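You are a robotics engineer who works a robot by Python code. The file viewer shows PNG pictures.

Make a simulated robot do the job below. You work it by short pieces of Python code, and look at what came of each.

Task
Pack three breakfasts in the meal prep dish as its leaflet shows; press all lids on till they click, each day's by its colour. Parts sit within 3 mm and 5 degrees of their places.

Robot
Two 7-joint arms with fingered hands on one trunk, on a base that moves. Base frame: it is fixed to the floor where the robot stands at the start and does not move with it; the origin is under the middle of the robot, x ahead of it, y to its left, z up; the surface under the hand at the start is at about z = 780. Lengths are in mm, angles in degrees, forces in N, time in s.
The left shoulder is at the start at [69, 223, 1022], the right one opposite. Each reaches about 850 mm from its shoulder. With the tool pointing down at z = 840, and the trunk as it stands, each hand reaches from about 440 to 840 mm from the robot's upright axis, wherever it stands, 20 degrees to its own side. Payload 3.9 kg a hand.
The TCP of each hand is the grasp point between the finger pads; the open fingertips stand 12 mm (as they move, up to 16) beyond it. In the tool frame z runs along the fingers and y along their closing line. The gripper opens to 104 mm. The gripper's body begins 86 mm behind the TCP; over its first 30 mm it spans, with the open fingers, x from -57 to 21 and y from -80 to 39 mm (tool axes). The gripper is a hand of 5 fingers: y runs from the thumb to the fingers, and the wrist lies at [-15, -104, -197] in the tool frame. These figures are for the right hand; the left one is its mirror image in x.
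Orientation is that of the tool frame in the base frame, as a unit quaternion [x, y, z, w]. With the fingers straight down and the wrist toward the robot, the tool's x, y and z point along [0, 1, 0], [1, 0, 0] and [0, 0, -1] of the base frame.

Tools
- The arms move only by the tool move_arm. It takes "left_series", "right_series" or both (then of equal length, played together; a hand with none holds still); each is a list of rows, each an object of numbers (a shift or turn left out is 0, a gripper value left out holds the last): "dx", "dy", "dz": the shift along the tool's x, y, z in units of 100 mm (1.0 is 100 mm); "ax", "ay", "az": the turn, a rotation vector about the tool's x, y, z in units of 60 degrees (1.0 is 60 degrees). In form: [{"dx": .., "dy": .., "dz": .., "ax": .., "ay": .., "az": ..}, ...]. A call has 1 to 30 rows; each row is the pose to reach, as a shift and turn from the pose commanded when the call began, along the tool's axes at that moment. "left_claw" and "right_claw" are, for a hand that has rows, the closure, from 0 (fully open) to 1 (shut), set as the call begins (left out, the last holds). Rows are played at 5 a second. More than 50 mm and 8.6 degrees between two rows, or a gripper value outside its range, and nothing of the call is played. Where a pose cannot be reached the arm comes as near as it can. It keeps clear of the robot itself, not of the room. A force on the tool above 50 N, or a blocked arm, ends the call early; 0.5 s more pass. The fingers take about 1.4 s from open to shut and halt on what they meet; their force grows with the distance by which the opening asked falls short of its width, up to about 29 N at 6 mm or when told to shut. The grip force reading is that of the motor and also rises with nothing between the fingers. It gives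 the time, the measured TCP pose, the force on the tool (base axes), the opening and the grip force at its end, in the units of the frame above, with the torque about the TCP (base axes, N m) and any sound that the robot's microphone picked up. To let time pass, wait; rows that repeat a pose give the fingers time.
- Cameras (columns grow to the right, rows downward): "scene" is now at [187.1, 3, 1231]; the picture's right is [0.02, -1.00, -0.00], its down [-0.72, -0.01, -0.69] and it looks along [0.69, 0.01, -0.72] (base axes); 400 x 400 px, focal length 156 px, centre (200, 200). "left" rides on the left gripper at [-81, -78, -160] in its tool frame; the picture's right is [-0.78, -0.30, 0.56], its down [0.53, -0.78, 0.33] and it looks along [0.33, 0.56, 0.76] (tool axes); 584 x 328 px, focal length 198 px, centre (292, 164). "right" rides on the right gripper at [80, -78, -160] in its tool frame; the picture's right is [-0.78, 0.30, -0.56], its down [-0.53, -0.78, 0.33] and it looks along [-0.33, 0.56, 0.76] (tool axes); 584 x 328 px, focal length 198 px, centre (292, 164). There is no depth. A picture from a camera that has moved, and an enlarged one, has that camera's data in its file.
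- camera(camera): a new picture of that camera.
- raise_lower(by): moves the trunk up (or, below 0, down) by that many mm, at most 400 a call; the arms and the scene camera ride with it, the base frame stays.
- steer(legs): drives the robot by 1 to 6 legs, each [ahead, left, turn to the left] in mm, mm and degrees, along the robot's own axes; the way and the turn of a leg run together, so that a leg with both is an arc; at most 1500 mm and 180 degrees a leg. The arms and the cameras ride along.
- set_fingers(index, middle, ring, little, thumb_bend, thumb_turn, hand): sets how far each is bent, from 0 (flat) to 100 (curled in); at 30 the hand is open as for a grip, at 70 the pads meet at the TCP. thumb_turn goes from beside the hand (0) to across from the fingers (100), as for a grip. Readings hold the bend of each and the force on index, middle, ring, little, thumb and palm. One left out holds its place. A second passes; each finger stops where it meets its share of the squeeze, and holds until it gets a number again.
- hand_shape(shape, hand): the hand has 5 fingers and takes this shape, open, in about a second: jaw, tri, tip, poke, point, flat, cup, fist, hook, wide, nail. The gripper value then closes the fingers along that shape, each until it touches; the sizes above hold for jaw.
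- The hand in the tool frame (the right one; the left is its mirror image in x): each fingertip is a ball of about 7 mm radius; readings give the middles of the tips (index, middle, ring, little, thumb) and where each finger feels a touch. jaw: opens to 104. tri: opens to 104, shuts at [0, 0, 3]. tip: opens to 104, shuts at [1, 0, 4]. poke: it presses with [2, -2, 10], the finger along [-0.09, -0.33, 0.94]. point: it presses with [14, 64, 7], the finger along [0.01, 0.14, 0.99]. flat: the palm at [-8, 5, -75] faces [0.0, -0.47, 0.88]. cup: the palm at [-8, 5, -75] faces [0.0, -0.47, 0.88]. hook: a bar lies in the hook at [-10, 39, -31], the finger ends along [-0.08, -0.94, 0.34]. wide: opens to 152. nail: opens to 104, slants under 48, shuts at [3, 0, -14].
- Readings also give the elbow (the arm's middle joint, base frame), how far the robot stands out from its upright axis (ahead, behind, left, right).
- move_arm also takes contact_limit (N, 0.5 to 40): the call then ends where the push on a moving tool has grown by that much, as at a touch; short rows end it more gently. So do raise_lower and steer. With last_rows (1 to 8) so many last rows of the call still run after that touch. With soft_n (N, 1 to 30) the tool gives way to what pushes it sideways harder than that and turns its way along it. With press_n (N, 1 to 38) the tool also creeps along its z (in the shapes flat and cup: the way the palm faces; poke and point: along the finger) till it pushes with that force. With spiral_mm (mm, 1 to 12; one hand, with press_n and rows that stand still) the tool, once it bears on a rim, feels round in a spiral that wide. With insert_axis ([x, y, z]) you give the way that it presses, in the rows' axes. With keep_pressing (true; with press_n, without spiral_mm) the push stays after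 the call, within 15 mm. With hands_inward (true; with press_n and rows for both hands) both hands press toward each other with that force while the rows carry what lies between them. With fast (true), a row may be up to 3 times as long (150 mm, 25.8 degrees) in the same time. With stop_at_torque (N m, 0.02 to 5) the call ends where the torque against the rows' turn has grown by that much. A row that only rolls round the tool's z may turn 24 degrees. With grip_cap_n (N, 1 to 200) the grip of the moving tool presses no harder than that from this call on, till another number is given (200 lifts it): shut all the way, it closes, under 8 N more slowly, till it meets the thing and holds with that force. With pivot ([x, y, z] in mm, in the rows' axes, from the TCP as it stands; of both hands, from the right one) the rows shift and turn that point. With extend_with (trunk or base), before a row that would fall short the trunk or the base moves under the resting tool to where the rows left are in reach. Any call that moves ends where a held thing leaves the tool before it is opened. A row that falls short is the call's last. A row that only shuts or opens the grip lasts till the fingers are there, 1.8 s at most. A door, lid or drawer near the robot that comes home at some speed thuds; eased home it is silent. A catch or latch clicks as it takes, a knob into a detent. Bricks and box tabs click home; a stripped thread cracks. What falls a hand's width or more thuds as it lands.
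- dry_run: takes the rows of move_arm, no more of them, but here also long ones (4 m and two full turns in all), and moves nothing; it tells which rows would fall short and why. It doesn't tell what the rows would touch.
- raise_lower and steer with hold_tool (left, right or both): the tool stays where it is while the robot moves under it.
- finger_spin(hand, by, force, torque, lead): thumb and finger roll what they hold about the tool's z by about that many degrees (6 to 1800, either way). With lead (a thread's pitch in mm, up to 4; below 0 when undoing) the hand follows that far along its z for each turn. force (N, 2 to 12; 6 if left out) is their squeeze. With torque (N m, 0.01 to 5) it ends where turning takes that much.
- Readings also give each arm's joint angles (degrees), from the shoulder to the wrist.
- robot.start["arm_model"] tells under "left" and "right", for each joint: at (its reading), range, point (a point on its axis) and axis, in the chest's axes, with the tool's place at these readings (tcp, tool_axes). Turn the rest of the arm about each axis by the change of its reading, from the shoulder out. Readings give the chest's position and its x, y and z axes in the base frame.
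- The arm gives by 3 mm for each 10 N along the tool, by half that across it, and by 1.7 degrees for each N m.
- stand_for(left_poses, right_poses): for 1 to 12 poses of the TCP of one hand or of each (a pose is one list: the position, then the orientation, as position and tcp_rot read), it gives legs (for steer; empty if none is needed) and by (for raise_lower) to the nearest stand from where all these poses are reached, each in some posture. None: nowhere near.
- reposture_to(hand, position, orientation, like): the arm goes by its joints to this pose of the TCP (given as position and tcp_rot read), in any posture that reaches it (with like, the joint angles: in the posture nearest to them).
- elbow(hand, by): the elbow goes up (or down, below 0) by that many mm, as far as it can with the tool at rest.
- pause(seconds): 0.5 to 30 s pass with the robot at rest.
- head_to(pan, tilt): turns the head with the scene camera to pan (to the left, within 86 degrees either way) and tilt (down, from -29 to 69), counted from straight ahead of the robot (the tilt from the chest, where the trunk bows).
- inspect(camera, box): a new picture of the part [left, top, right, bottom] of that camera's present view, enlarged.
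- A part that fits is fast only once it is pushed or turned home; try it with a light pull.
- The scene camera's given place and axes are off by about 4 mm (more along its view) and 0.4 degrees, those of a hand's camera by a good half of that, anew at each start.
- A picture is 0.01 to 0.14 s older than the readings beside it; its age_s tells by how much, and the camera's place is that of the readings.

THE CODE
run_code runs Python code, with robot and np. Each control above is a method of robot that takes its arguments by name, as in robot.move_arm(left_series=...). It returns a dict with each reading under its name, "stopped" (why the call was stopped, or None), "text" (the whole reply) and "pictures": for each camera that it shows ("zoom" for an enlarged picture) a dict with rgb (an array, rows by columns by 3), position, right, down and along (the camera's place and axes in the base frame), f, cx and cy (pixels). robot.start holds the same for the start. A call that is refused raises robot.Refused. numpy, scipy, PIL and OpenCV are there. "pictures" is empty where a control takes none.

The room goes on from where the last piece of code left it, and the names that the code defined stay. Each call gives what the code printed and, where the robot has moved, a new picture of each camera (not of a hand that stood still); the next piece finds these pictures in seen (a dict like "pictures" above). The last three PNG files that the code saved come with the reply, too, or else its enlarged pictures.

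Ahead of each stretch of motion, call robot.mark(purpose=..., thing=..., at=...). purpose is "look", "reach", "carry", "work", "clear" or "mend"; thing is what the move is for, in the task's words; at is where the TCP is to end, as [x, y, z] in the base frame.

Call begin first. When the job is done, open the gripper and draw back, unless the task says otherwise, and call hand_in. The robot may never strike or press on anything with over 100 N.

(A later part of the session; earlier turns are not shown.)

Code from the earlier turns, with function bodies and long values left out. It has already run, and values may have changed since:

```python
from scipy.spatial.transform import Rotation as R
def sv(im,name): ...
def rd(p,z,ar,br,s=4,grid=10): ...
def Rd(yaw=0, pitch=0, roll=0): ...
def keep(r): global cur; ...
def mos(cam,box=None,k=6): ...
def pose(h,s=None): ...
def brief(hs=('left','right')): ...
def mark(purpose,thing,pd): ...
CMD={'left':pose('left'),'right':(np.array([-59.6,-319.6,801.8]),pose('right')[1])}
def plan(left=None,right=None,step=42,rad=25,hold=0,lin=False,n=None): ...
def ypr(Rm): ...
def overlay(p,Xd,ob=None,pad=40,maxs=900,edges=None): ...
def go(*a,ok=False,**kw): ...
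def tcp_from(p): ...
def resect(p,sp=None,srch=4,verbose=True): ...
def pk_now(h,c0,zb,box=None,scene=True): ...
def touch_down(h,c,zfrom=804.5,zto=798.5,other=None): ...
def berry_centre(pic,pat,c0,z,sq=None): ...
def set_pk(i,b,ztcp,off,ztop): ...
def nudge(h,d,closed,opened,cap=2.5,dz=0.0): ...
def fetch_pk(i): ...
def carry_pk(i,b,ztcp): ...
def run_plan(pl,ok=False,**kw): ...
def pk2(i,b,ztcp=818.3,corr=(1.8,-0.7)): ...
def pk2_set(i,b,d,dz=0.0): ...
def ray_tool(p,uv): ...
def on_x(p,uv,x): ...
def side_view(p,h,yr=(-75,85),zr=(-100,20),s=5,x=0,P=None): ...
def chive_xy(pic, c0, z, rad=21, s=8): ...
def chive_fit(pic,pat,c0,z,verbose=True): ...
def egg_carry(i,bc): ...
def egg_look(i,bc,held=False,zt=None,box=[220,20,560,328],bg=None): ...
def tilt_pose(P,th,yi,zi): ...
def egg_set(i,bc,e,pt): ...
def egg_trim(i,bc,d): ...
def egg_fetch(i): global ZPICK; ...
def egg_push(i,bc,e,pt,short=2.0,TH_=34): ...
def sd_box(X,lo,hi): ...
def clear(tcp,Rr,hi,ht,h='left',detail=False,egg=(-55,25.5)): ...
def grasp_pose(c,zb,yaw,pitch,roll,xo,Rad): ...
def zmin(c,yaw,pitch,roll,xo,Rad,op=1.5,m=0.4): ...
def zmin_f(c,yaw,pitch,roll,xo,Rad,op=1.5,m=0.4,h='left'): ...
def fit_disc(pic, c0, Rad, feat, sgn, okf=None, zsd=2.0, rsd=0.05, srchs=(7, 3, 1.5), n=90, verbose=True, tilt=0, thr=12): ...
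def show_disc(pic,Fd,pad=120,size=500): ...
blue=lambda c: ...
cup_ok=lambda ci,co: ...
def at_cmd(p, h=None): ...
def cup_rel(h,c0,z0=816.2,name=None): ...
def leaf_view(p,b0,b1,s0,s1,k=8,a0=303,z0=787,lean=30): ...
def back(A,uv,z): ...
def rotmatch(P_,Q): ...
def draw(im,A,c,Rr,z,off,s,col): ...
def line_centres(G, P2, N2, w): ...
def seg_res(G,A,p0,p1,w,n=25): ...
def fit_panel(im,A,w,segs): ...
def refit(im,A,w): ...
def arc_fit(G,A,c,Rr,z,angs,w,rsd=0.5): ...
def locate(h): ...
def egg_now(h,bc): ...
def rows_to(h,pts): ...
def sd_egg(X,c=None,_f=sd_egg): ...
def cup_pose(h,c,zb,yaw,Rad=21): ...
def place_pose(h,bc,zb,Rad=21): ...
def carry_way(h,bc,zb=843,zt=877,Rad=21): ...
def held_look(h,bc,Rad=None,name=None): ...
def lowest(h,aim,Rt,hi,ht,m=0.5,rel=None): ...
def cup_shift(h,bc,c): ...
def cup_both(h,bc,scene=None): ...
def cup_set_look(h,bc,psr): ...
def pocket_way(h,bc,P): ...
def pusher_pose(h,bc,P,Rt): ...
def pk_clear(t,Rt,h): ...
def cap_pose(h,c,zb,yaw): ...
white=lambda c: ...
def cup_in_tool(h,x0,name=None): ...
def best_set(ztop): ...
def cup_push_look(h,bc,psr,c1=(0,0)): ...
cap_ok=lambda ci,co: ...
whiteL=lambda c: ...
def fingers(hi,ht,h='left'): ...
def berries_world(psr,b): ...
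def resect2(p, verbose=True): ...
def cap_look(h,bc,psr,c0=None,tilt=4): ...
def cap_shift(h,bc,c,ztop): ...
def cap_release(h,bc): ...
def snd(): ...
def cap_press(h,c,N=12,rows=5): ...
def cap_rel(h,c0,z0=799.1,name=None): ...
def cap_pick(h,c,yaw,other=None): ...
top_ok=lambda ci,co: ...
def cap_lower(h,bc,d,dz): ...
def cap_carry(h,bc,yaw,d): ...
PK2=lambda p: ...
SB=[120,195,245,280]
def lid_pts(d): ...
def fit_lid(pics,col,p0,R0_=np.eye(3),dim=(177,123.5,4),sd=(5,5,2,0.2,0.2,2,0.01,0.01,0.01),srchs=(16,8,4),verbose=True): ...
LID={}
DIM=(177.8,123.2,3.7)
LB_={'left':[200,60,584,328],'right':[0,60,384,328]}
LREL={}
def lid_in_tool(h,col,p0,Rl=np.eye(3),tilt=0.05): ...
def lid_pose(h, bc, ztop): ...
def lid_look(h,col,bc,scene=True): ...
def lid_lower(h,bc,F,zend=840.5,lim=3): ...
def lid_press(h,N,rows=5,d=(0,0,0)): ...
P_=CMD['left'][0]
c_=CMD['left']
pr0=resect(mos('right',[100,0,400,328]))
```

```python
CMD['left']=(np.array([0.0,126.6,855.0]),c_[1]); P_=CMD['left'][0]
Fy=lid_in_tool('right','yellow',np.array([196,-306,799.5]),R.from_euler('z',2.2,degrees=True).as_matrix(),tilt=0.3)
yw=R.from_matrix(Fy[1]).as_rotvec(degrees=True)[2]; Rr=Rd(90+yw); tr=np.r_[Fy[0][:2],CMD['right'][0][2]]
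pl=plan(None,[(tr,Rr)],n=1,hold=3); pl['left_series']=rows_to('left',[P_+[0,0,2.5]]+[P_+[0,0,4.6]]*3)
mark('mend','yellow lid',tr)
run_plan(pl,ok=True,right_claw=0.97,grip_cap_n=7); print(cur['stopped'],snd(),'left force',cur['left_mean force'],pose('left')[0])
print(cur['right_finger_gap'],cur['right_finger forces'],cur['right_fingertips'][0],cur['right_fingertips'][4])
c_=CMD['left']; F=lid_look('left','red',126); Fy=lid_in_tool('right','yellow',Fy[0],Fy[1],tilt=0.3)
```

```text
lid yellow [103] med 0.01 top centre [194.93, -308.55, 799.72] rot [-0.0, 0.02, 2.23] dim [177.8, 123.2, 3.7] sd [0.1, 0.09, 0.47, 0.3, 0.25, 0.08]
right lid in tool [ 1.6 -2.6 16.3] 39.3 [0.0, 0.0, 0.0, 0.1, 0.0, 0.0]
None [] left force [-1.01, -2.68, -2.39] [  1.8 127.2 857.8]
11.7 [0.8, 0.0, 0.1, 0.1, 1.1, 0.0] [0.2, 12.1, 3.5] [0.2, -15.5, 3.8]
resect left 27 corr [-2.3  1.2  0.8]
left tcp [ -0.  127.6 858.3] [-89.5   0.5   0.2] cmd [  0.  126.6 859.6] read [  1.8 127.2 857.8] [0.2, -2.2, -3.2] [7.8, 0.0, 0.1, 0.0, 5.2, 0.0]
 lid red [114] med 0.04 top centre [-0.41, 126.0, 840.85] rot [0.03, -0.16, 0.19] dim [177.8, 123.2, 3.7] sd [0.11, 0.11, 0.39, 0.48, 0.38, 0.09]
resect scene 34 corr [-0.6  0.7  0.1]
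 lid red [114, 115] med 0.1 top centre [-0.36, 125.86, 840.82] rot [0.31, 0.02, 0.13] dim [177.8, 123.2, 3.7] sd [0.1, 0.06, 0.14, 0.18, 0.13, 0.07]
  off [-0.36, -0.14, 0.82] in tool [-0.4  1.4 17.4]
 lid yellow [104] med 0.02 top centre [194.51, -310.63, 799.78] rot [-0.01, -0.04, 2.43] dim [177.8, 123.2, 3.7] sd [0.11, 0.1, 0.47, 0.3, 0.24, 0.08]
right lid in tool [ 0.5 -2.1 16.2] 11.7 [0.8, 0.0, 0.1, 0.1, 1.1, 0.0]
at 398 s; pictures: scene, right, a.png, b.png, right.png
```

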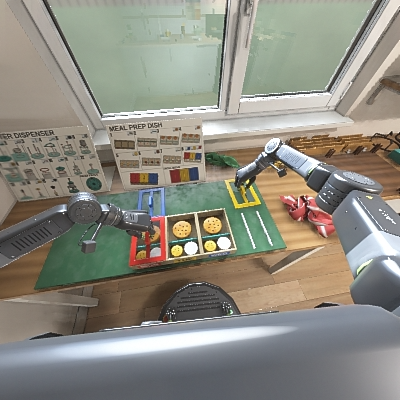

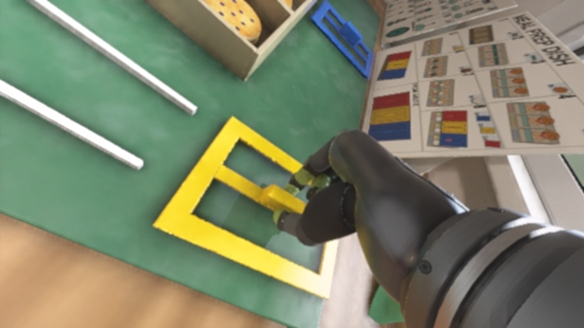

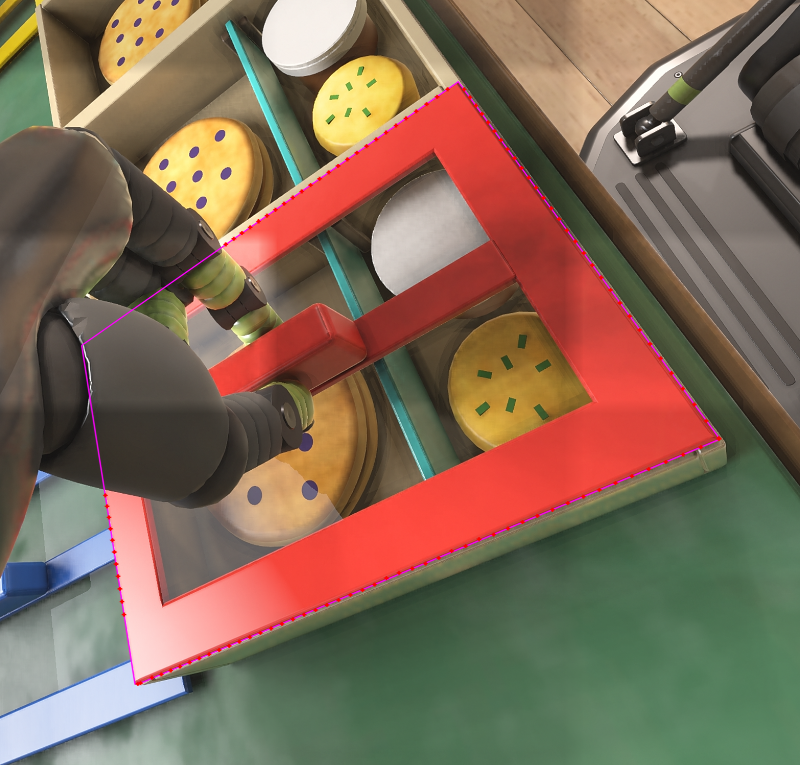

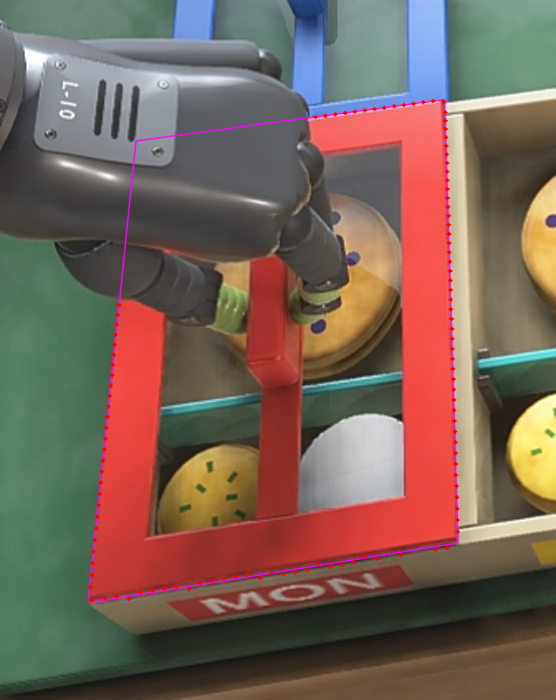

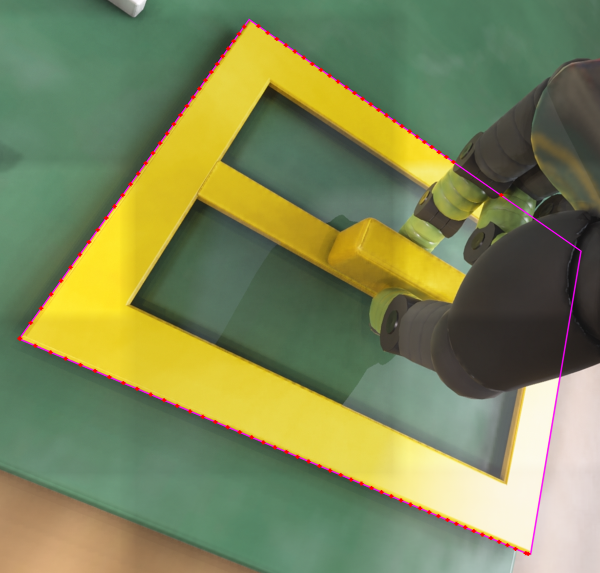

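```python
from PIL import Image
np.set_printoptions(precision=1,suppress=True)
brief()
ims=[]
for c in ('scene','left','right'):
    r=robot.camera(camera=c); p=r['pictures'][c]; Image.fromarray(p['rgb']).resize((p['rgb'].shape[1]*2,p['rgb'].shape[0]*2),Image.LANCZOS).save(c+'_v.png')
print(r['text'][:1500])
print(LB_)
```

```text
t 398.0 stopped: None []
  left [  1.8 127.2 857.8] [-89.6   0.5  -0.2] F [ 0.9 -2.  -3.2] M [-0.04, -0.01, 0.02] gap 10.2 ff [7.8, 0.0, 0.1, 0.0, 5.2, 0.0] 
     q [44.2, 62.2, -62.5, 119.9, 87.8, -56.0, -40.0] elbow [-165.8  478.1 1080.8] 
     tips [[-0.1, 13.0, 4.1], [8.0, -2.4, -58.4], [24.9, -3.9, -65.3], [37.1, -5.2, -69.9], [0.0, -11.3, 2.8]]
  right [ 195.  -305.8  815.7] [92.1  0.1  0.2] F [ 0.1 -0.2 -0.6] M [0.0, -0.03, -0.01] gap 11.7 ff [0.8, 0.0, 0.1, 0.1, 1.1, 0.0] 
     q [69.9, 32.1, -80.1, 41.2, 117.5, -76.6, -96.8] elbow [ -80.8 -417.4 1097.8] 
     tips [[0.2, 12.1, 3.5], [-9.5, -3.8, -47.2], [-25.3, -7.8, -54.3], [-37.4, -7.7, -61.5], [0.2, -15.5, 3.8]]
  | left joints allow a turn about the tool's z of: [180.0, -110.0]
  | right joints allow a turn about the tool's z of: [50.0, -20.0]
taken
{'left': [200, 60, 584, 328], 'right': [0, 60, 384, 328]}
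at 398 s; pictures: scene_v.png, left_v.png, right_v.png
```

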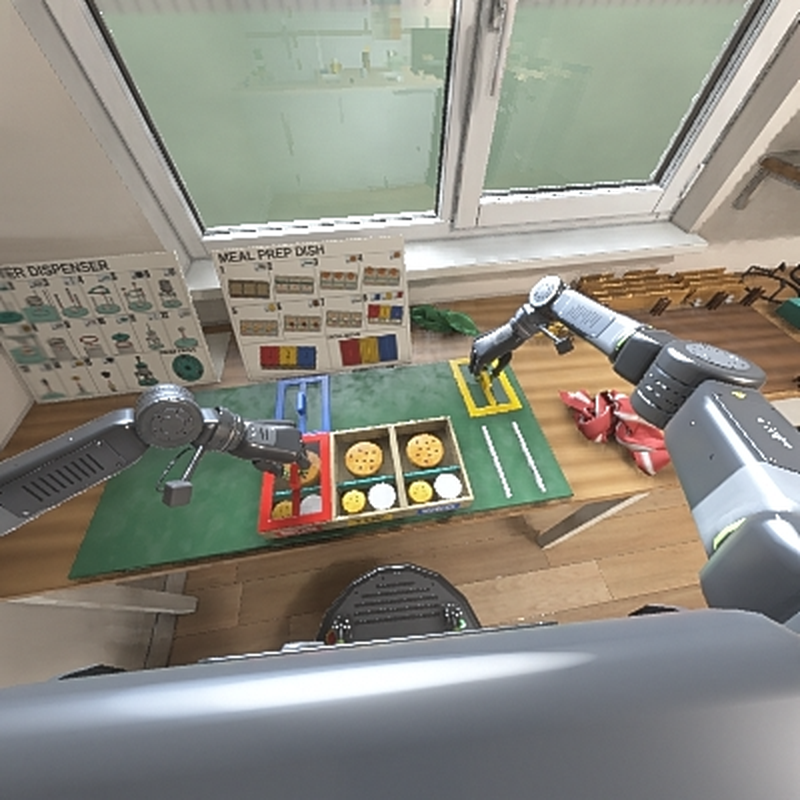

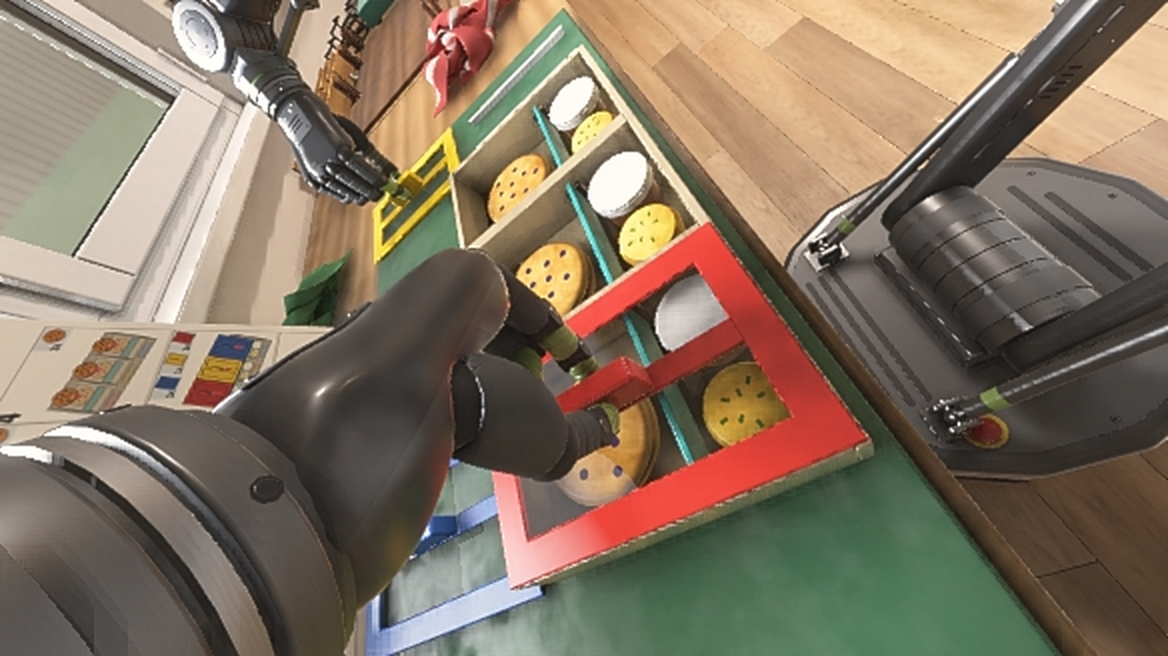

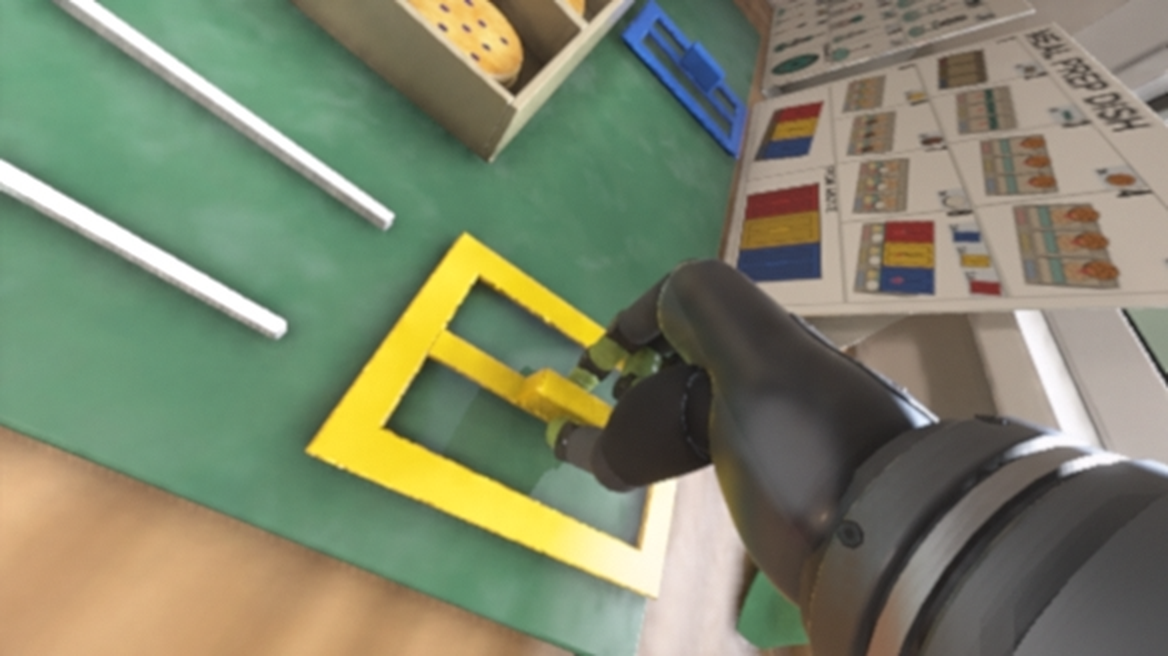

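```python
mark('clear','red lid (MON)',(0,127.6,858.3))
for k in range(2):
    keep(robot.move_arm(left_series=[dict(dx=0.0)]*3,right_series=[dict(dx=0.0)]*3,left_claw=0.68,right_claw=0.97,grip_cap_n=7))
    if not cur['stopped']: break
    print(cur['stopped'])
brief()
```

```text
t 399.8 stopped: None []
  left [  1.1 128.5 858.4] [-89.4   0.6  -0.1] F [-0.5  0.5 -0.8] M [0.02, 0.02, -0.01] gap 33.7 ff [0.1, 0.0, 0.0, 0.0, 0.0, 0.1] 
     q [44.3, 62.3, -62.4, 119.9, 87.9, -56.1, -39.9] elbow [-165.8  478.1 1080.8] 
     tips [[0.4, 24.3, 3.6], [9.0, -3.5, -48.0], [24.6, -6.6, -54.5], [37.1, -8.3, -62.2], [-0.1, -23.7, 3.8]]
  right [ 194.8 -305.4  815.7] [92.1  0.1  0.2] F [-0.1 -0.  -0.2] M [0.0, -0.02, -0.04] gap 9.2 ff [6.2, 0.1, 0.1, 0.0, 6.5, 0.0] 
     q [69.8, 32.1, -80.1, 41.1, 117.5, -76.7, -96.9] elbow [ -79.7 -414.1 1096. ] 
     tips [[1.4, 7.9, 4.3], [-8.5, -2.1, -58.8], [-25.7, -4.4, -65.2], [-36.8, -6.0, -71.1], [0.4, -15.8, 3.1]]
  | left joints allow a turn about the tool's z of: [180.0, -110.0]
  | right joints allow a turn about the tool's z of: [50.0, -20.0]
at 400 s; pictures: scene, left
```

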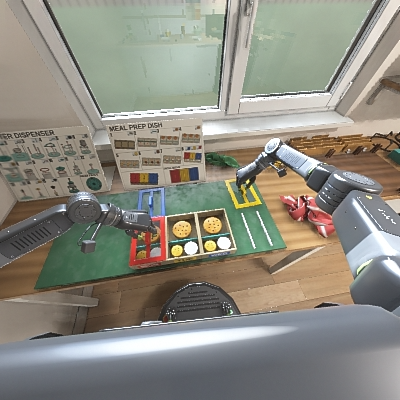

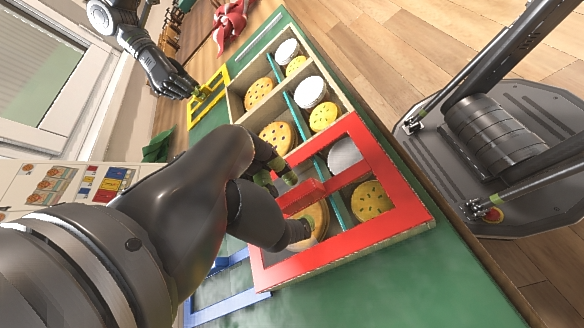

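```python
CMD['left']=(np.array([0,127.6,858.5]),CMD['left'][1])
p0=CMD['right'][0]+CMD['right'][1]@LREL['right'][0]; Rl=CMD['right'][1]@LREL['right'][1]
print(p0,R.from_matrix(Rl).as_rotvec(degrees=True))
F=lid_in_tool('right','yellow',p0,Rl,tilt=0.05)
t,Rt=lid_pose('right',0,855); print(t,ypr(Rt))
```

```text
[ 194.5 -310.6  799.8] [-0.  -0.   2.4]
 lid yellow [103] med 0.02 top centre [194.09, -312.29, 799.86] rot [-0.01, -0.04, 3.23] dim [177.8, 123.2, 3.7] sd [0.1, 0.09, 0.28, 0.05, 0.05, 0.08]
right lid in tool [ 1.  -3.7 16.1] 9.2 [6.2, 0.1, 0.1, 0.0, 6.5, 0.0]
[  1.1   3.7 871.1] [89.  0.  0.]
at 400 s; pictures: right.png
```

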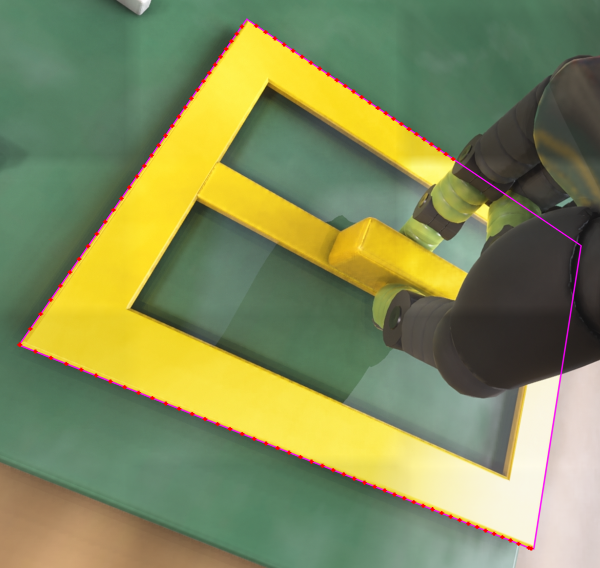

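```python
p=CMD['right'][0]; t,Rt=lid_pose('right',0,855)
pb=np.array([192.8,128.3,816.])
L=[((0,127.6,878),None),((pb[0],pb[1],878),Rd(-90)),(pb,None)]
Rr=[((p[0],p[1],886),None),((t[0],t[1],886),Rt),(t,None)]
pl=plan(left=L,right=Rr,step=34,rad=14,hold=1); print(len(pl['right_series']))
print(robot.dry_run(**pl)['text'][:600])
```

```text
17
every row is in reach
left fingertips at the last pose, as now bent (base frame): [[696.0, 59.0, 812.0], [713.0, 82.0, 864.0], [730.0, 80.0, 871.0], [741.0, 77.0, 878.0], [712.0, 104.0, 812.0]]
right fingertips at the last pose, as now bent (base frame): [[482.0, 36.0, 866.0], [489.0, 23.0, 929.0], [503.0, 16.0, 936.0], [514.0, 10.0, 941.0], [475.0, 13.0, 867.0]]
at 400 s; pictures: scene
```

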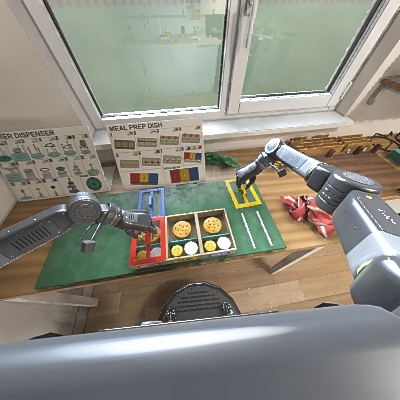

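```python
mark('carry','yellow lid (TUE)',t)
go(left=L,right=Rr,step=34,rad=14,hold=1,ok=True)
if not cur['stopped']: F=lid_look('right','yellow',0)
```

```text
t 404.4 stopped: None []
  left [196.1 129.9 816.5] [-90.    0.2   0.2] F [-0.   0.1 -0.1] M [-0.01, -0.02, 0.01] gap 33.7 ff [0.1, 0.1, 0.0, 0.0, 0.0, 0.1] 
     q [56.3, 36.3, -60.5, 68.3, 95.9, -68.8, -68.0] elbow [ -62.8  370.3 1045.4] 
     tips [[0.4, 24.3, 3.6], [9.2, -4.5, -47.2], [24.6, -6.6, -54.5], [37.1, -8.3, -62.2], [-0.1, -23.7, 3.8]]
  right [  0.3   4.2 869.6] [88.7 -0.   0.2] F [ 0.3  0.1 -1. ] M [0.02, -0.02, -0.03] gap 9.1 ff [6.3, 0.1, 0.0, 0.1, 6.3, 0.1] 
     q [75.9, 27.3, -95.9, 109.6, 79.8, -46.1, -12.0] elbow [ -57.1 -391.1 1113.6] 
     tips [[1.3, 9.1, 3.2], [-8.5, -2.1, -58.8], [-25.7, -4.4, -65.2], [-36.8, -6.0, -71.1], [0.6, -14.9, 1.5]]
  | left joints allow a turn about the tool's z of: [70.0, -160.0]
  | right joints allow a turn about the tool's z of: [160.0, -170.0]
resect right 3 corr [-0.2  2.2  0. ]
right tcp [  0.9   5.5 870.1] [88.7  0.1  0.1] cmd [  1.1   3.7 871.1] read [  0.3   4.2 869.6] [0.3, 0.0, -1.0] [6.3, 0.1, 0.0, 0.1, 6.3, 0.1]
 lid yellow [103] med 0.05 top centre [-0.01, 1.92, 851.72] rot [-2.62, 0.03, -1.96] dim [177.8, 123.2, 3.7] sd [0.12, 0.18, 1.23, 0.91, 0.45, 0.1]
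resect scene 16 corr [-0.5  0.9  0.2]
 lid yellow [103, 107] med 0.13 top centre [0.01, 1.57, 853.95] rot [-4.02, -0.15, -1.96] dim [177.8, 123.2, 3.7] sd [0.09, 0.07, 0.49, 0.3, 0.35, 0.07]
  off [0.01, 1.57, 13.95] in tool [ 0.8 -3.6 18.4]
at 404 s; pictures: scene, right, left, a.png, b.png
```

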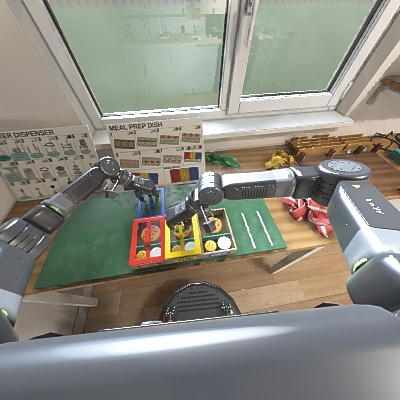

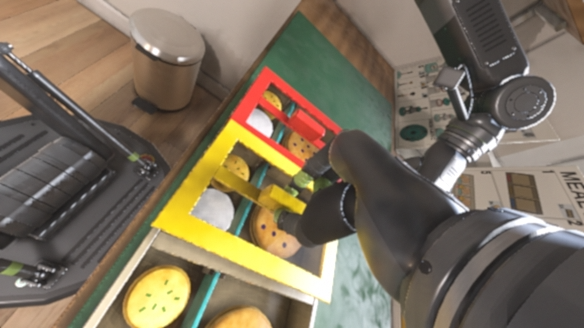

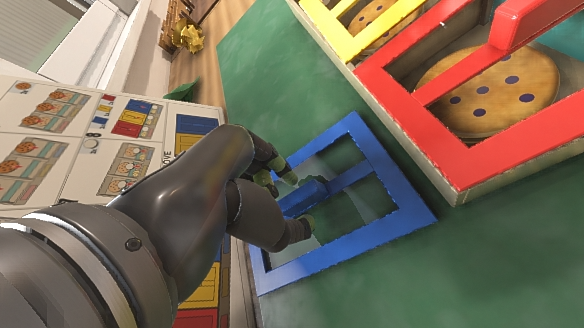

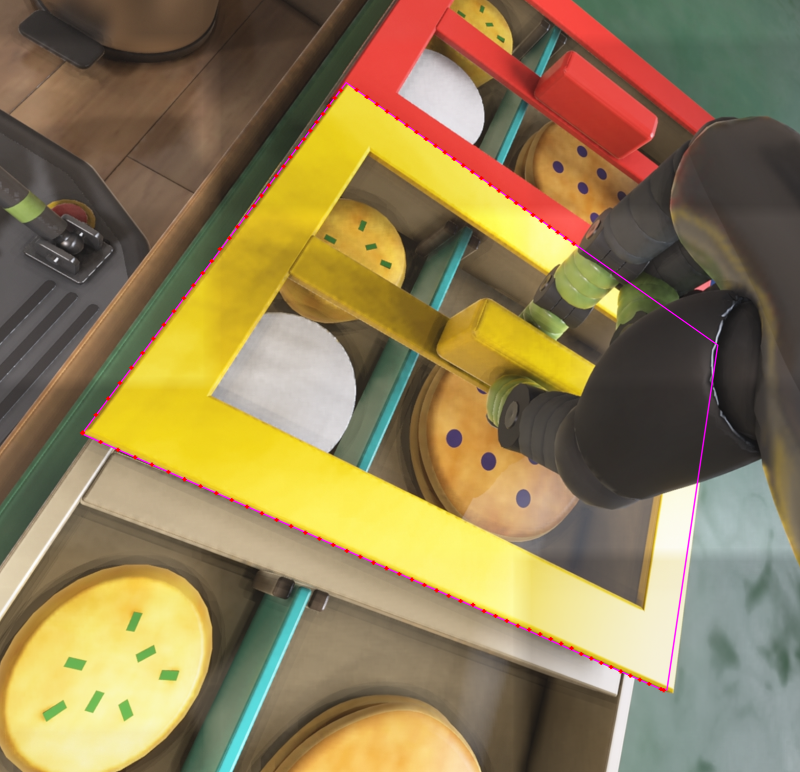

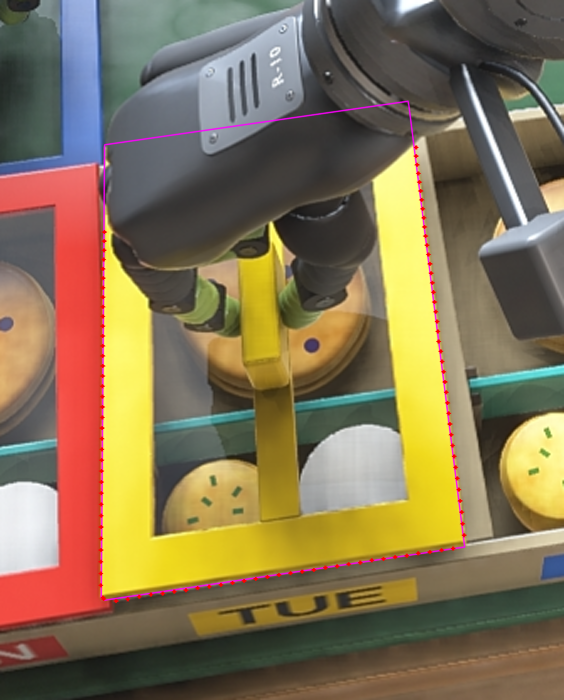

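```python
pr=resect2(mos('right',[0,0,384,328])); pt,Rt=tcp_from(pr); print(pt,ypr(Rt))
psr=resect(mos('scene',SB))
F2=fit_lid([pr,psr],'yellow',F[0],F[1],DIM,sd=(2,2,2,3,3,1.5,.01,.01,.01),srchs=(8,4))
Fr=fit_lid([psr],'red',[0,126,840.7],np.eye(3),DIM,sd=(2,2,0.1,.1,.1,1.5,.01,.01,.01),srchs=(8,4))
Fr=fit_lid([pr],'red',[0,126,840.7],np.eye(3),DIM,sd=(2,2,0.1,.1,.1,1.5,.01,.01,.01),srchs=(8,4))
sv(overlay(psr,F2[4],F2[3][1],maxs=500,pad=60),'b.png')
```

```text
resect2 right 2 7 corr [-0.4  2.  -0.2] rms 0.59
[  0.6   5.4 869.9] [88.8  0.1  0.1]
resect scene 16 corr [-0.5  0.9  0.2]
 lid yellow [102, 107] med 0.09 top centre [-0.29, 1.46, 854.29] rot [-4.43, -0.08, -1.87] dim [177.8, 123.2, 3.7] sd [0.09, 0.07, 0.5, 0.3, 0.36, 0.07]
 lid red [127] med 0.14 top centre [-0.17, 126.12, 840.72] rot [-0.01, -0.09, -0.07] dim [177.8, 123.2, 3.7] sd [0.17, 0.1, 0.1, 0.1, 0.09, 0.1]
 lid red [56] med 0.01 top centre [0.02, 125.45, 840.7] rot [-0.0, 0.0, 0.11] dim [177.8, 123.2, 3.7] sd [0.19, 0.25, 0.1, 0.1, 0.09, 0.17]
at 404 s; pictures: b.png
```

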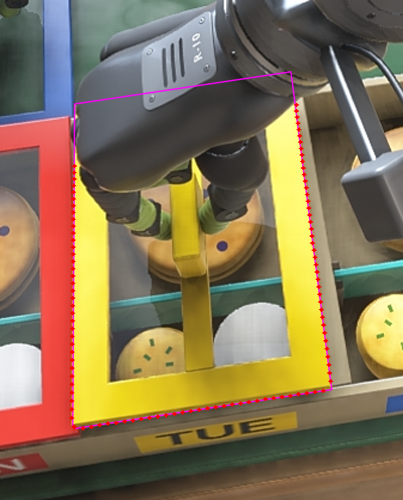

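```python
def lid_lower2(h,bc,F,zend=840.5,lim=3,g=0.9,db=0.,da=0.):
    P_,Rt=CMD[h]; d=np.array([da,bc+db,F[0][2]])-F[0]; rv=R.from_matrix(F[1].T).as_rotvec(degrees=True); rv[:2]*=g
    dR=R.from_rotvec(rv,degrees=True).as_matrix(); R2=dR@Rt; P2=F[0]+d+dR@(P_-F[0]); H=F[0][2]-zend; n=max(2,int(np.ceil(H/1.8)))
    r0=rows_to(h,[P2-[0,0,H*k/n] for k in range(1,n+1)]); a=np.degrees((R.from_matrix(Rt).inv()*R.from_matrix(R2)).as_rotvec())/60
    for r in r0: r.update(ax=float(a[0]),ay=float(a[1]),az=float(a[2]))
    run_plan({h+'_series':r0},ok=True,contact_limit=lim); print(cur['stopped'],snd()); CMD[h]=(CMD[h][0],R2)
def lid_look2(h,col,bc,F0=None):
    pr=resect2(mos(h,[200,0,584,328] if h=='left' else [0,0,384,328])); pt,Rt=tcp_from(pr); print(h,'tcp',pt,ypr(Rt),'cmd',CMD[h][0],'read',pose(h)[0],cur[h+'_ft_force'],cur[h+'_finger forces'],cur[h+'_fingertips'][0],cur[h+'_fingertips'][4])
    p0=pt+Rt@LREL[h][0]; R0=Rt@LREL[h][1]; psr=resect(mos('scene',SB))
    F=fit_lid([pr],col,p0,R0,DIM,sd=(2,2,2,1.5,1.5,1.5,.01,.01,.01))
    F2=fit_lid([pr,psr],col,F[0],F[1],DIM,sd=(2,2,2,3,3,1.5,.01,.01,.01),srchs=(12,8,4)); LREL[h]=(Rt.T@(F2[0]-pt),Rt.T@F2[1])
    sv(overlay(pr,F2[4],F2[3][0],maxs=700,pad=150),'a.png'); sv(overlay(psr,F2[4],F2[3][1],maxs=600,pad=60),'b.png'); CMD[h]=(pt,CMD[h][1]); print('  off',(F2[0]-[0,bc,840]).round(2).tolist(),'in tool',LREL[h][0].round(1)); return F2
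LREL['right']=(Rt.T@(F2[0]-pt),Rt.T@F2[1]); CMD['right']=(pt,CMD['right'][1])
mark('carry','yellow lid (TUE)',(0,2,858))
lid_lower2('right',0,F2,zend=848.5,db=-0.3)
F=lid_look2('right','yellow',0)
```

```text
None []
resect2 right 2 8 corr [ 0.2  0.9 -0.4] rms 0.94
right tcp [  1.2   1.9 865.7] [91.   3.9  0.2] cmd [  0.8   2.6 864.3] read [  2.    1.2 864.7] [0.7, 0.4, -1.4] [6.3, 0.0, 0.1, 0.1, 6.3, 0.1] [1.3, 9.1, 3.2] [0.6, -14.9, 1.5]
resect scene 13 corr [-0.4  0.7 -0. ]
 lid yellow [102] med 0.03 top centre [0.56, -1.11, 849.73] rot [-0.9, 0.08, 0.28] dim [177.8, 123.2, 3.7] sd [0.13, 0.27, 1.19, 0.84, 0.42, 0.11]
 lid yellow [103, 117] med 0.11 top centre [0.63, -0.93, 849.14] rot [-0.5, 0.18, 0.25] dim [177.8, 123.2, 3.7] sd [0.09, 0.07, 0.33, 0.27, 0.21, 0.06]
  off [0.63, -0.93, 9.14] in tool [ 0.6 -3.9 16.3]
at 406 s; pictures: scene, right, a.png, b.png
```

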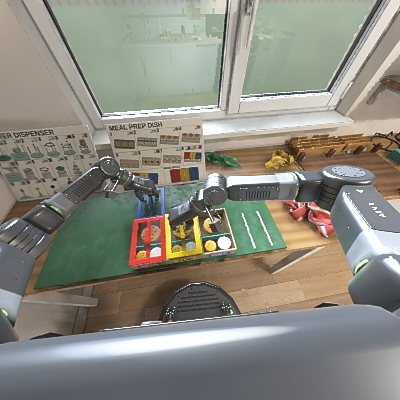

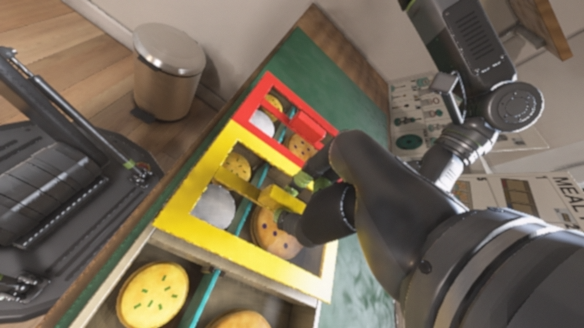

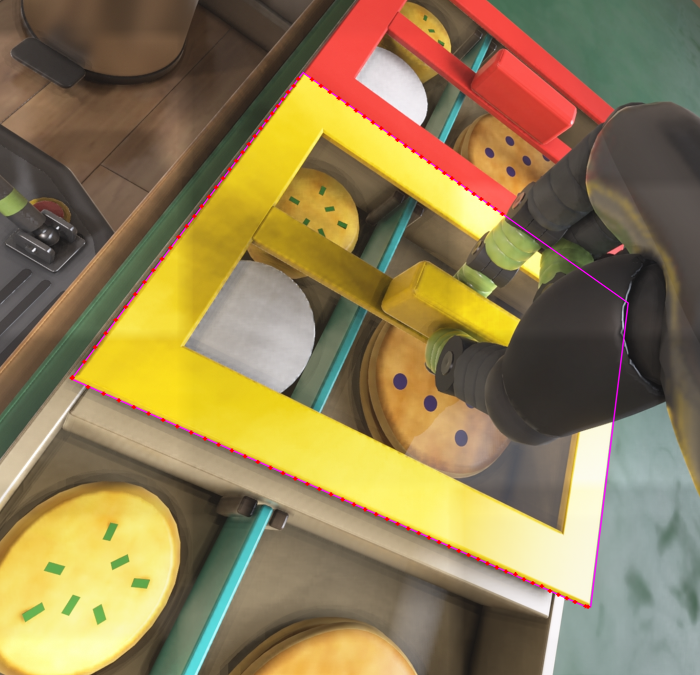

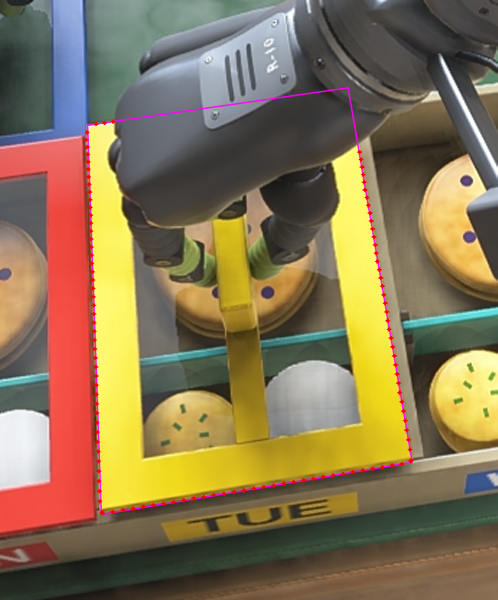

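```python
lid_lower2('right',0,F,zend=840.5,g=0.6,db=-0.2)
F=lid_look2('right','yellow',0)
```

```text
stopped in row 5 (right hand): the force on the tool changed by as much as was asked; the commanded pose now lies on the row's line, as far along as the tool got []
resect2 right 2 8 corr [0.2 0.6 0. ] rms 0.61
right tcp [  0.2   2.4 858.1] [90.5  4.4  0.1] cmd [  2.2   0.8 858. ] read [  2.2   0.8 858. ] [1.8, -0.2, 0.1] [6.7, 0.0, 0.0, 0.0, 6.6, 0.1] [1.3, 9.1, 3.2] [-0.6, -14.7, 1.8]
resect scene 13 corr [-0.4  0.6 -0. ]
 lid yellow [99] med 0.04 top centre [-0.15, 0.08, 842.17] rot [-0.49, -0.13, 0.4] dim [177.8, 123.2, 3.7] sd [0.12, 0.28, 1.17, 0.82, 0.41, 0.12]
 lid yellow [101, 113] med 0.07 top centre [-0.1, -0.01, 842.58] rot [-0.74, -0.07, 0.39] dim [177.8, 123.2, 3.7] sd [0.09, 0.07, 0.34, 0.27, 0.22, 0.07]
  off [-0.1, -0.01, 2.58] in tool [ 0.3 -3.6 15.3]
at 407 s; pictures: scene, right, a.png, b.png
```

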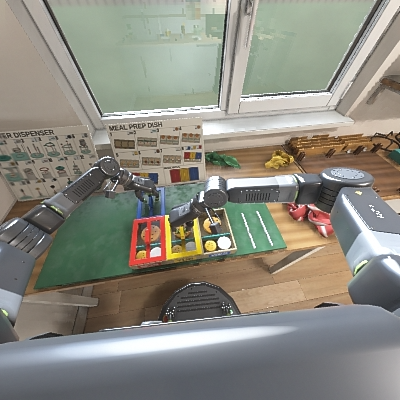

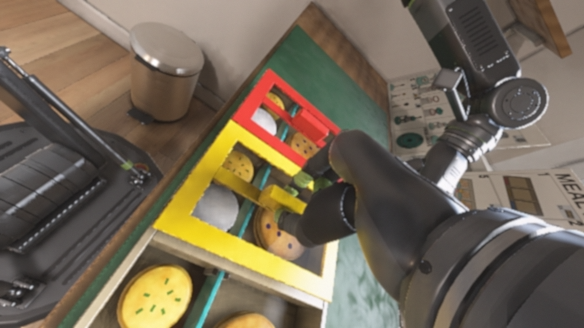

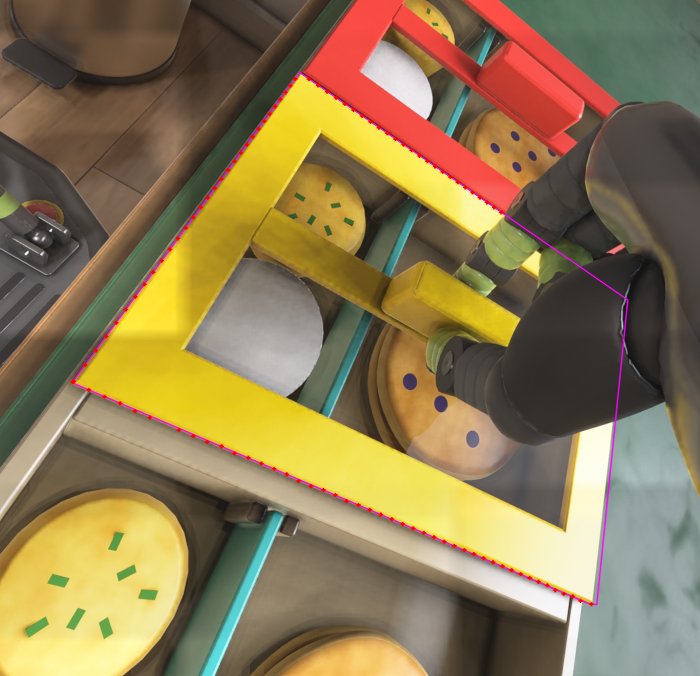

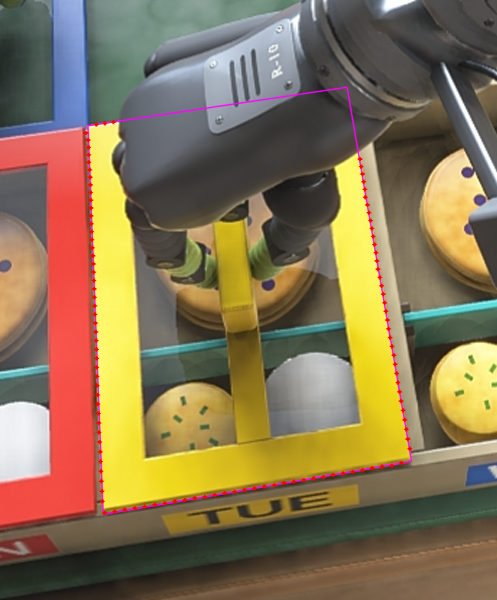

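```python
mark('work','yellow lid (TUE)',(0,2,855))
Rt=CMD['right'][1]
keep(robot.move_arm(right_series=rows_to('right',[CMD['right'][0]+[0.3,0,0]]*5),right_claw=1.0,grip_cap_n=12,press_n=22))
CMD['right']=(pose('right')[0]-[0,0,0.3*cur['right_ft_force'][2]],Rt)
print(snd()); brief(('right',)); print(cur.get('right_mean force'))
```

```text
['heard: snap']
t 409.1 stopped: None [('heard', 'snap')]
  right [  1.7   2.7 853.8] [90.5  4.7 -0. ] F [-0.7 -3.6 18.3] M [-0.08, 0.07, -0.07] gap 8.4 ff [12.4, 0.1, 0.1, 0.0, 15.9, 0.1] 
     q [71.7, 29.4, -95.2, 107.8, 82.5, -41.5, -20.6] elbow [ -69.6 -403.6 1090.1] 
     tips [[1.8, 8.0, 3.1], [-8.5, -2.1, -58.8], [-25.7, -4.4, -65.2], [-36.8, -6.0, -71.1], [1.2, -15.7, 2.8]]
  | right joints allow a turn about the tool's z of: [110.0, -170.0]
  | heard: snap
[-2.78, -2.78, 19.31]
at 409 s; pictures: scene, right
```

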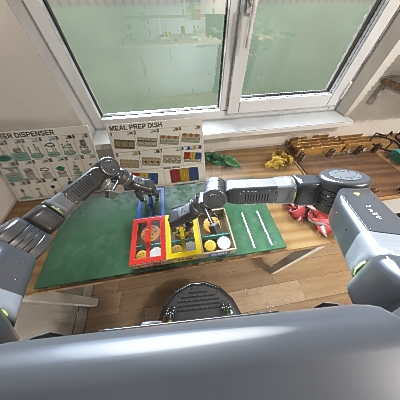

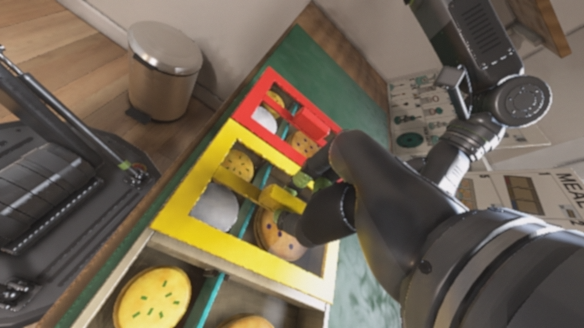

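```python
psr=resect(mos('scene',SB)); pr=resect2(mos('right',[0,0,384,328]))
Fy=fit_lid([pr,psr],'yellow',[0,0,841],np.eye(3),DIM,sd=(2,2,2,1.5,1.5,1.5,.01,.01,.01),srchs=(8,4))
Fb=lid_in_tool('left','blue',LID['blue'][0],np.eye(3),0.05)
```

```text
resect scene 14 corr [-0.4  0.6 -0. ]
resect2 right 2 8 corr [-0.6  0.9 -0.9] rms 0.58
 lid yellow [94, 109] med 0.06 top centre [-0.29, -0.08, 841.27] rot [-0.51, 0.09, 0.26] dim [177.8, 123.2, 3.7] sd [0.09, 0.07, 0.33, 0.26, 0.21, 0.07]
 lid blue [101] med 0.1 top centre [192.58, 129.72, 798.9] rot [0.0, 0.0, -0.03] dim [177.8, 123.2, 3.7] sd [0.11, 0.11, 0.31, 0.05, 0.05, 0.09]
left lid in tool [-0.2 -1.4 17.1] 33.7 [0.0, 0.0, 0.0, 0.1, 0.1, 0.0]
at 409 s; pictures: left.png
```

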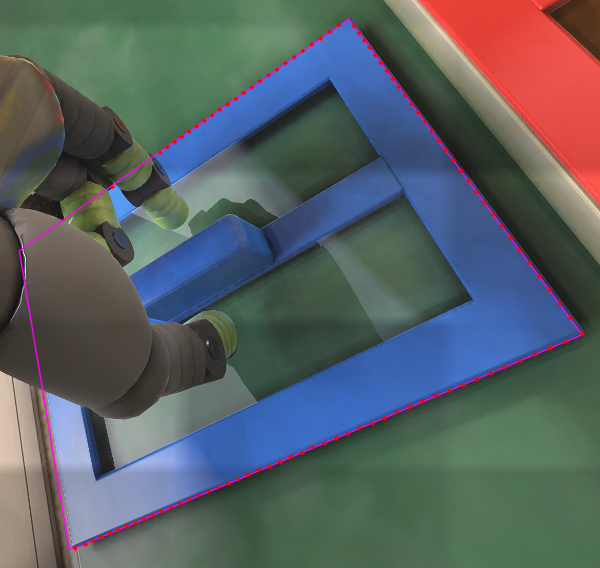

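```python
mark('work','yellow lid (TUE)',(0,2,857))
P0=CMD['right'][0].copy(); PL=CMD['left'][0].copy()
rr=rows_to('right',[P0+np.array([0,-1.0,10.6])*k/5 for k in (1,2,3,4,5,5,5,5)])
ll=rows_to('left',[PL+[0,1.4,-0.3]]*8)
run_plan({'left_series':ll,'right_series':rr},ok=True,left_claw=1.0,grip_cap_n=12)
brief(); print(cur.get('right_mean force'))
```

```text
t 411.2 stopped: None []
  left [194.5 130.7 815.5] [-89.9   0.2   0.3] F [0.7 0.9 0.4] M [-0.01, 0.02, 0.01] gap 11.6 ff [10.0, 0.1, 0.0, 0.0, 10.0, 0.1] 
     q [56.2, 36.5, -60.4, 68.6, 95.9, -68.8, -68.1] elbow [ -63.5  370.2 1044. ] 
     tips [[-1.3, 11.7, 3.4], [9.0, -2.6, -55.6], [24.1, -6.3, -61.6], [35.7, -7.0, -67.7], [-1.4, -11.7, 1.9]]
  right [  1.2   2.3 855.8] [90.4  4.3  0.2] F [0.7 1.  1.2] M [0.04, 0.03, -0.03] gap 7.3 ff [12.2, 0.0, 0.0, 0.0, 11.5, 0.0] 
     q [72.0, 29.6, -95.0, 108.2, 82.6, -42.0, -20.3] elbow [ -70.2 -403.9 1094.3] 
     tips [[2.0, 8.1, 3.9], [-8.5, -2.1, -58.8], [-25.7, -4.4, -65.2], [-36.8, -6.0, -71.1], [1.2, -15.7, 2.8]]
  | left joints allow a turn about the tool's z of: [70.0, -160.0]
  | right joints allow a turn about the tool's z of: [110.0, -170.0]
[-0.46, 0.47, 1.3]
at 411 s; pictures: scene, left
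```

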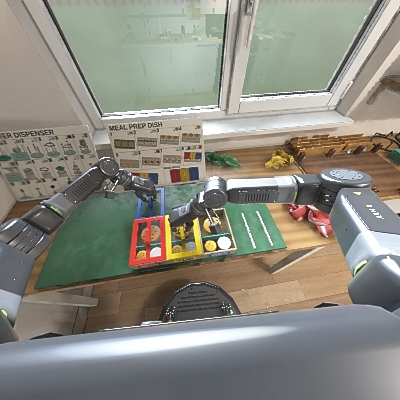

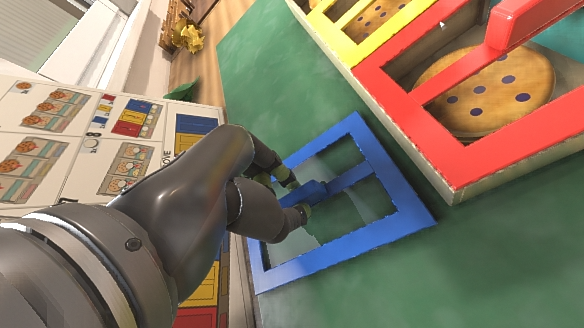

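```python
P0=CMD['right'][0].copy()
run_plan({'right_series':rows_to('right',[P0+np.array([0,0,2.3])*k/2 for k in (1,2,2,2)])},ok=True)
brief(); print(cur.get('right_mean force'))
psr=resect(mos('scene',SB)); pr=resect2(mos('right',[0,0,384,328]))
Fy=fit_lid([pr,psr],'yellow',[0,0,841],np.eye(3),DIM,sd=(2,2,2,1.5,1.5,1.5,.01,.01,.01),srchs=(8,4))
Fb=lid_in_tool('left','blue',CMD['left'][0]+CMD['left'][1]@LREL['left'][0]-[0,1.4,-0.3],np.eye(3),0.05)
```

```text
t 412.2 stopped: None []
  left [194.7 130.7 815.4] [-89.9   0.3   0.2] F [-0.3  0.1  1.1] M [0.03, 0.0, 0.0] gap 11.6 ff [10.0, 0.1, 0.1, 0.0, 10.0, 0.0] 
     q [56.2, 36.5, -60.4, 68.6, 95.9, -68.8, -68.0] elbow [ -63.5  370.2 1044. ] 
     tips [[-1.3, 11.7, 3.4], [9.4, -1.5, -57.8], [25.0, -5.3, -65.7], [37.0, -6.1, -69.6], [-1.4, -11.7, 1.9]]
  right [  0.7   1.1 856. ] [90.4  4.3  0.2] F [-0.3  0.8 -4.8] M [0.04, -0.03, -0.04] gap 6.8 ff [11.5, 0.0, 0.0, 0.0, 10.3, 0.0] 
     q [72.0, 29.7, -95.0, 108.4, 82.5, -42.1, -20.1] elbow [ -68.5 -406.3 1092.3] 
     tips [[2.0, 8.1, 3.9], [-8.5, -2.1, -58.8], [-25.7, -4.4, -65.2], [-36.8, -6.0, -71.1], [1.1, -14.3, 3.2]]
  | right joints allow a turn about the tool's z of: [110.0, -170.0]
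[0.83, 1.22, -4.06]
resect scene 13 corr [-0.4  0.7 -0.1]
resect2 right 1 8 corr [-0.7  1.6 -0.5] rms 0.66
 lid yellow [97, 111] med 0.08 top centre [-0.41, -0.13, 841.44] rot [-0.67, 0.06, 0.28] dim [177.8, 123.2, 3.7] sd [0.09, 0.07, 0.33, 0.26, 0.22, 0.07]
 lid blue [113] med 0.11 top centre [192.07, 129.98, 798.68] rot [-0.01, 0.02, -1.27] dim [177.8, 123.2, 3.7] sd [0.11, 0.1, 0.26, 0.05, 0.05, 0.09]
left lid in tool [-0.7 -0.3 17. ] 11.6 [10.0, 0.1, 0.1, 0.0, 10.0, 0.0]
at 412 s; pictures: scene, left.png
```

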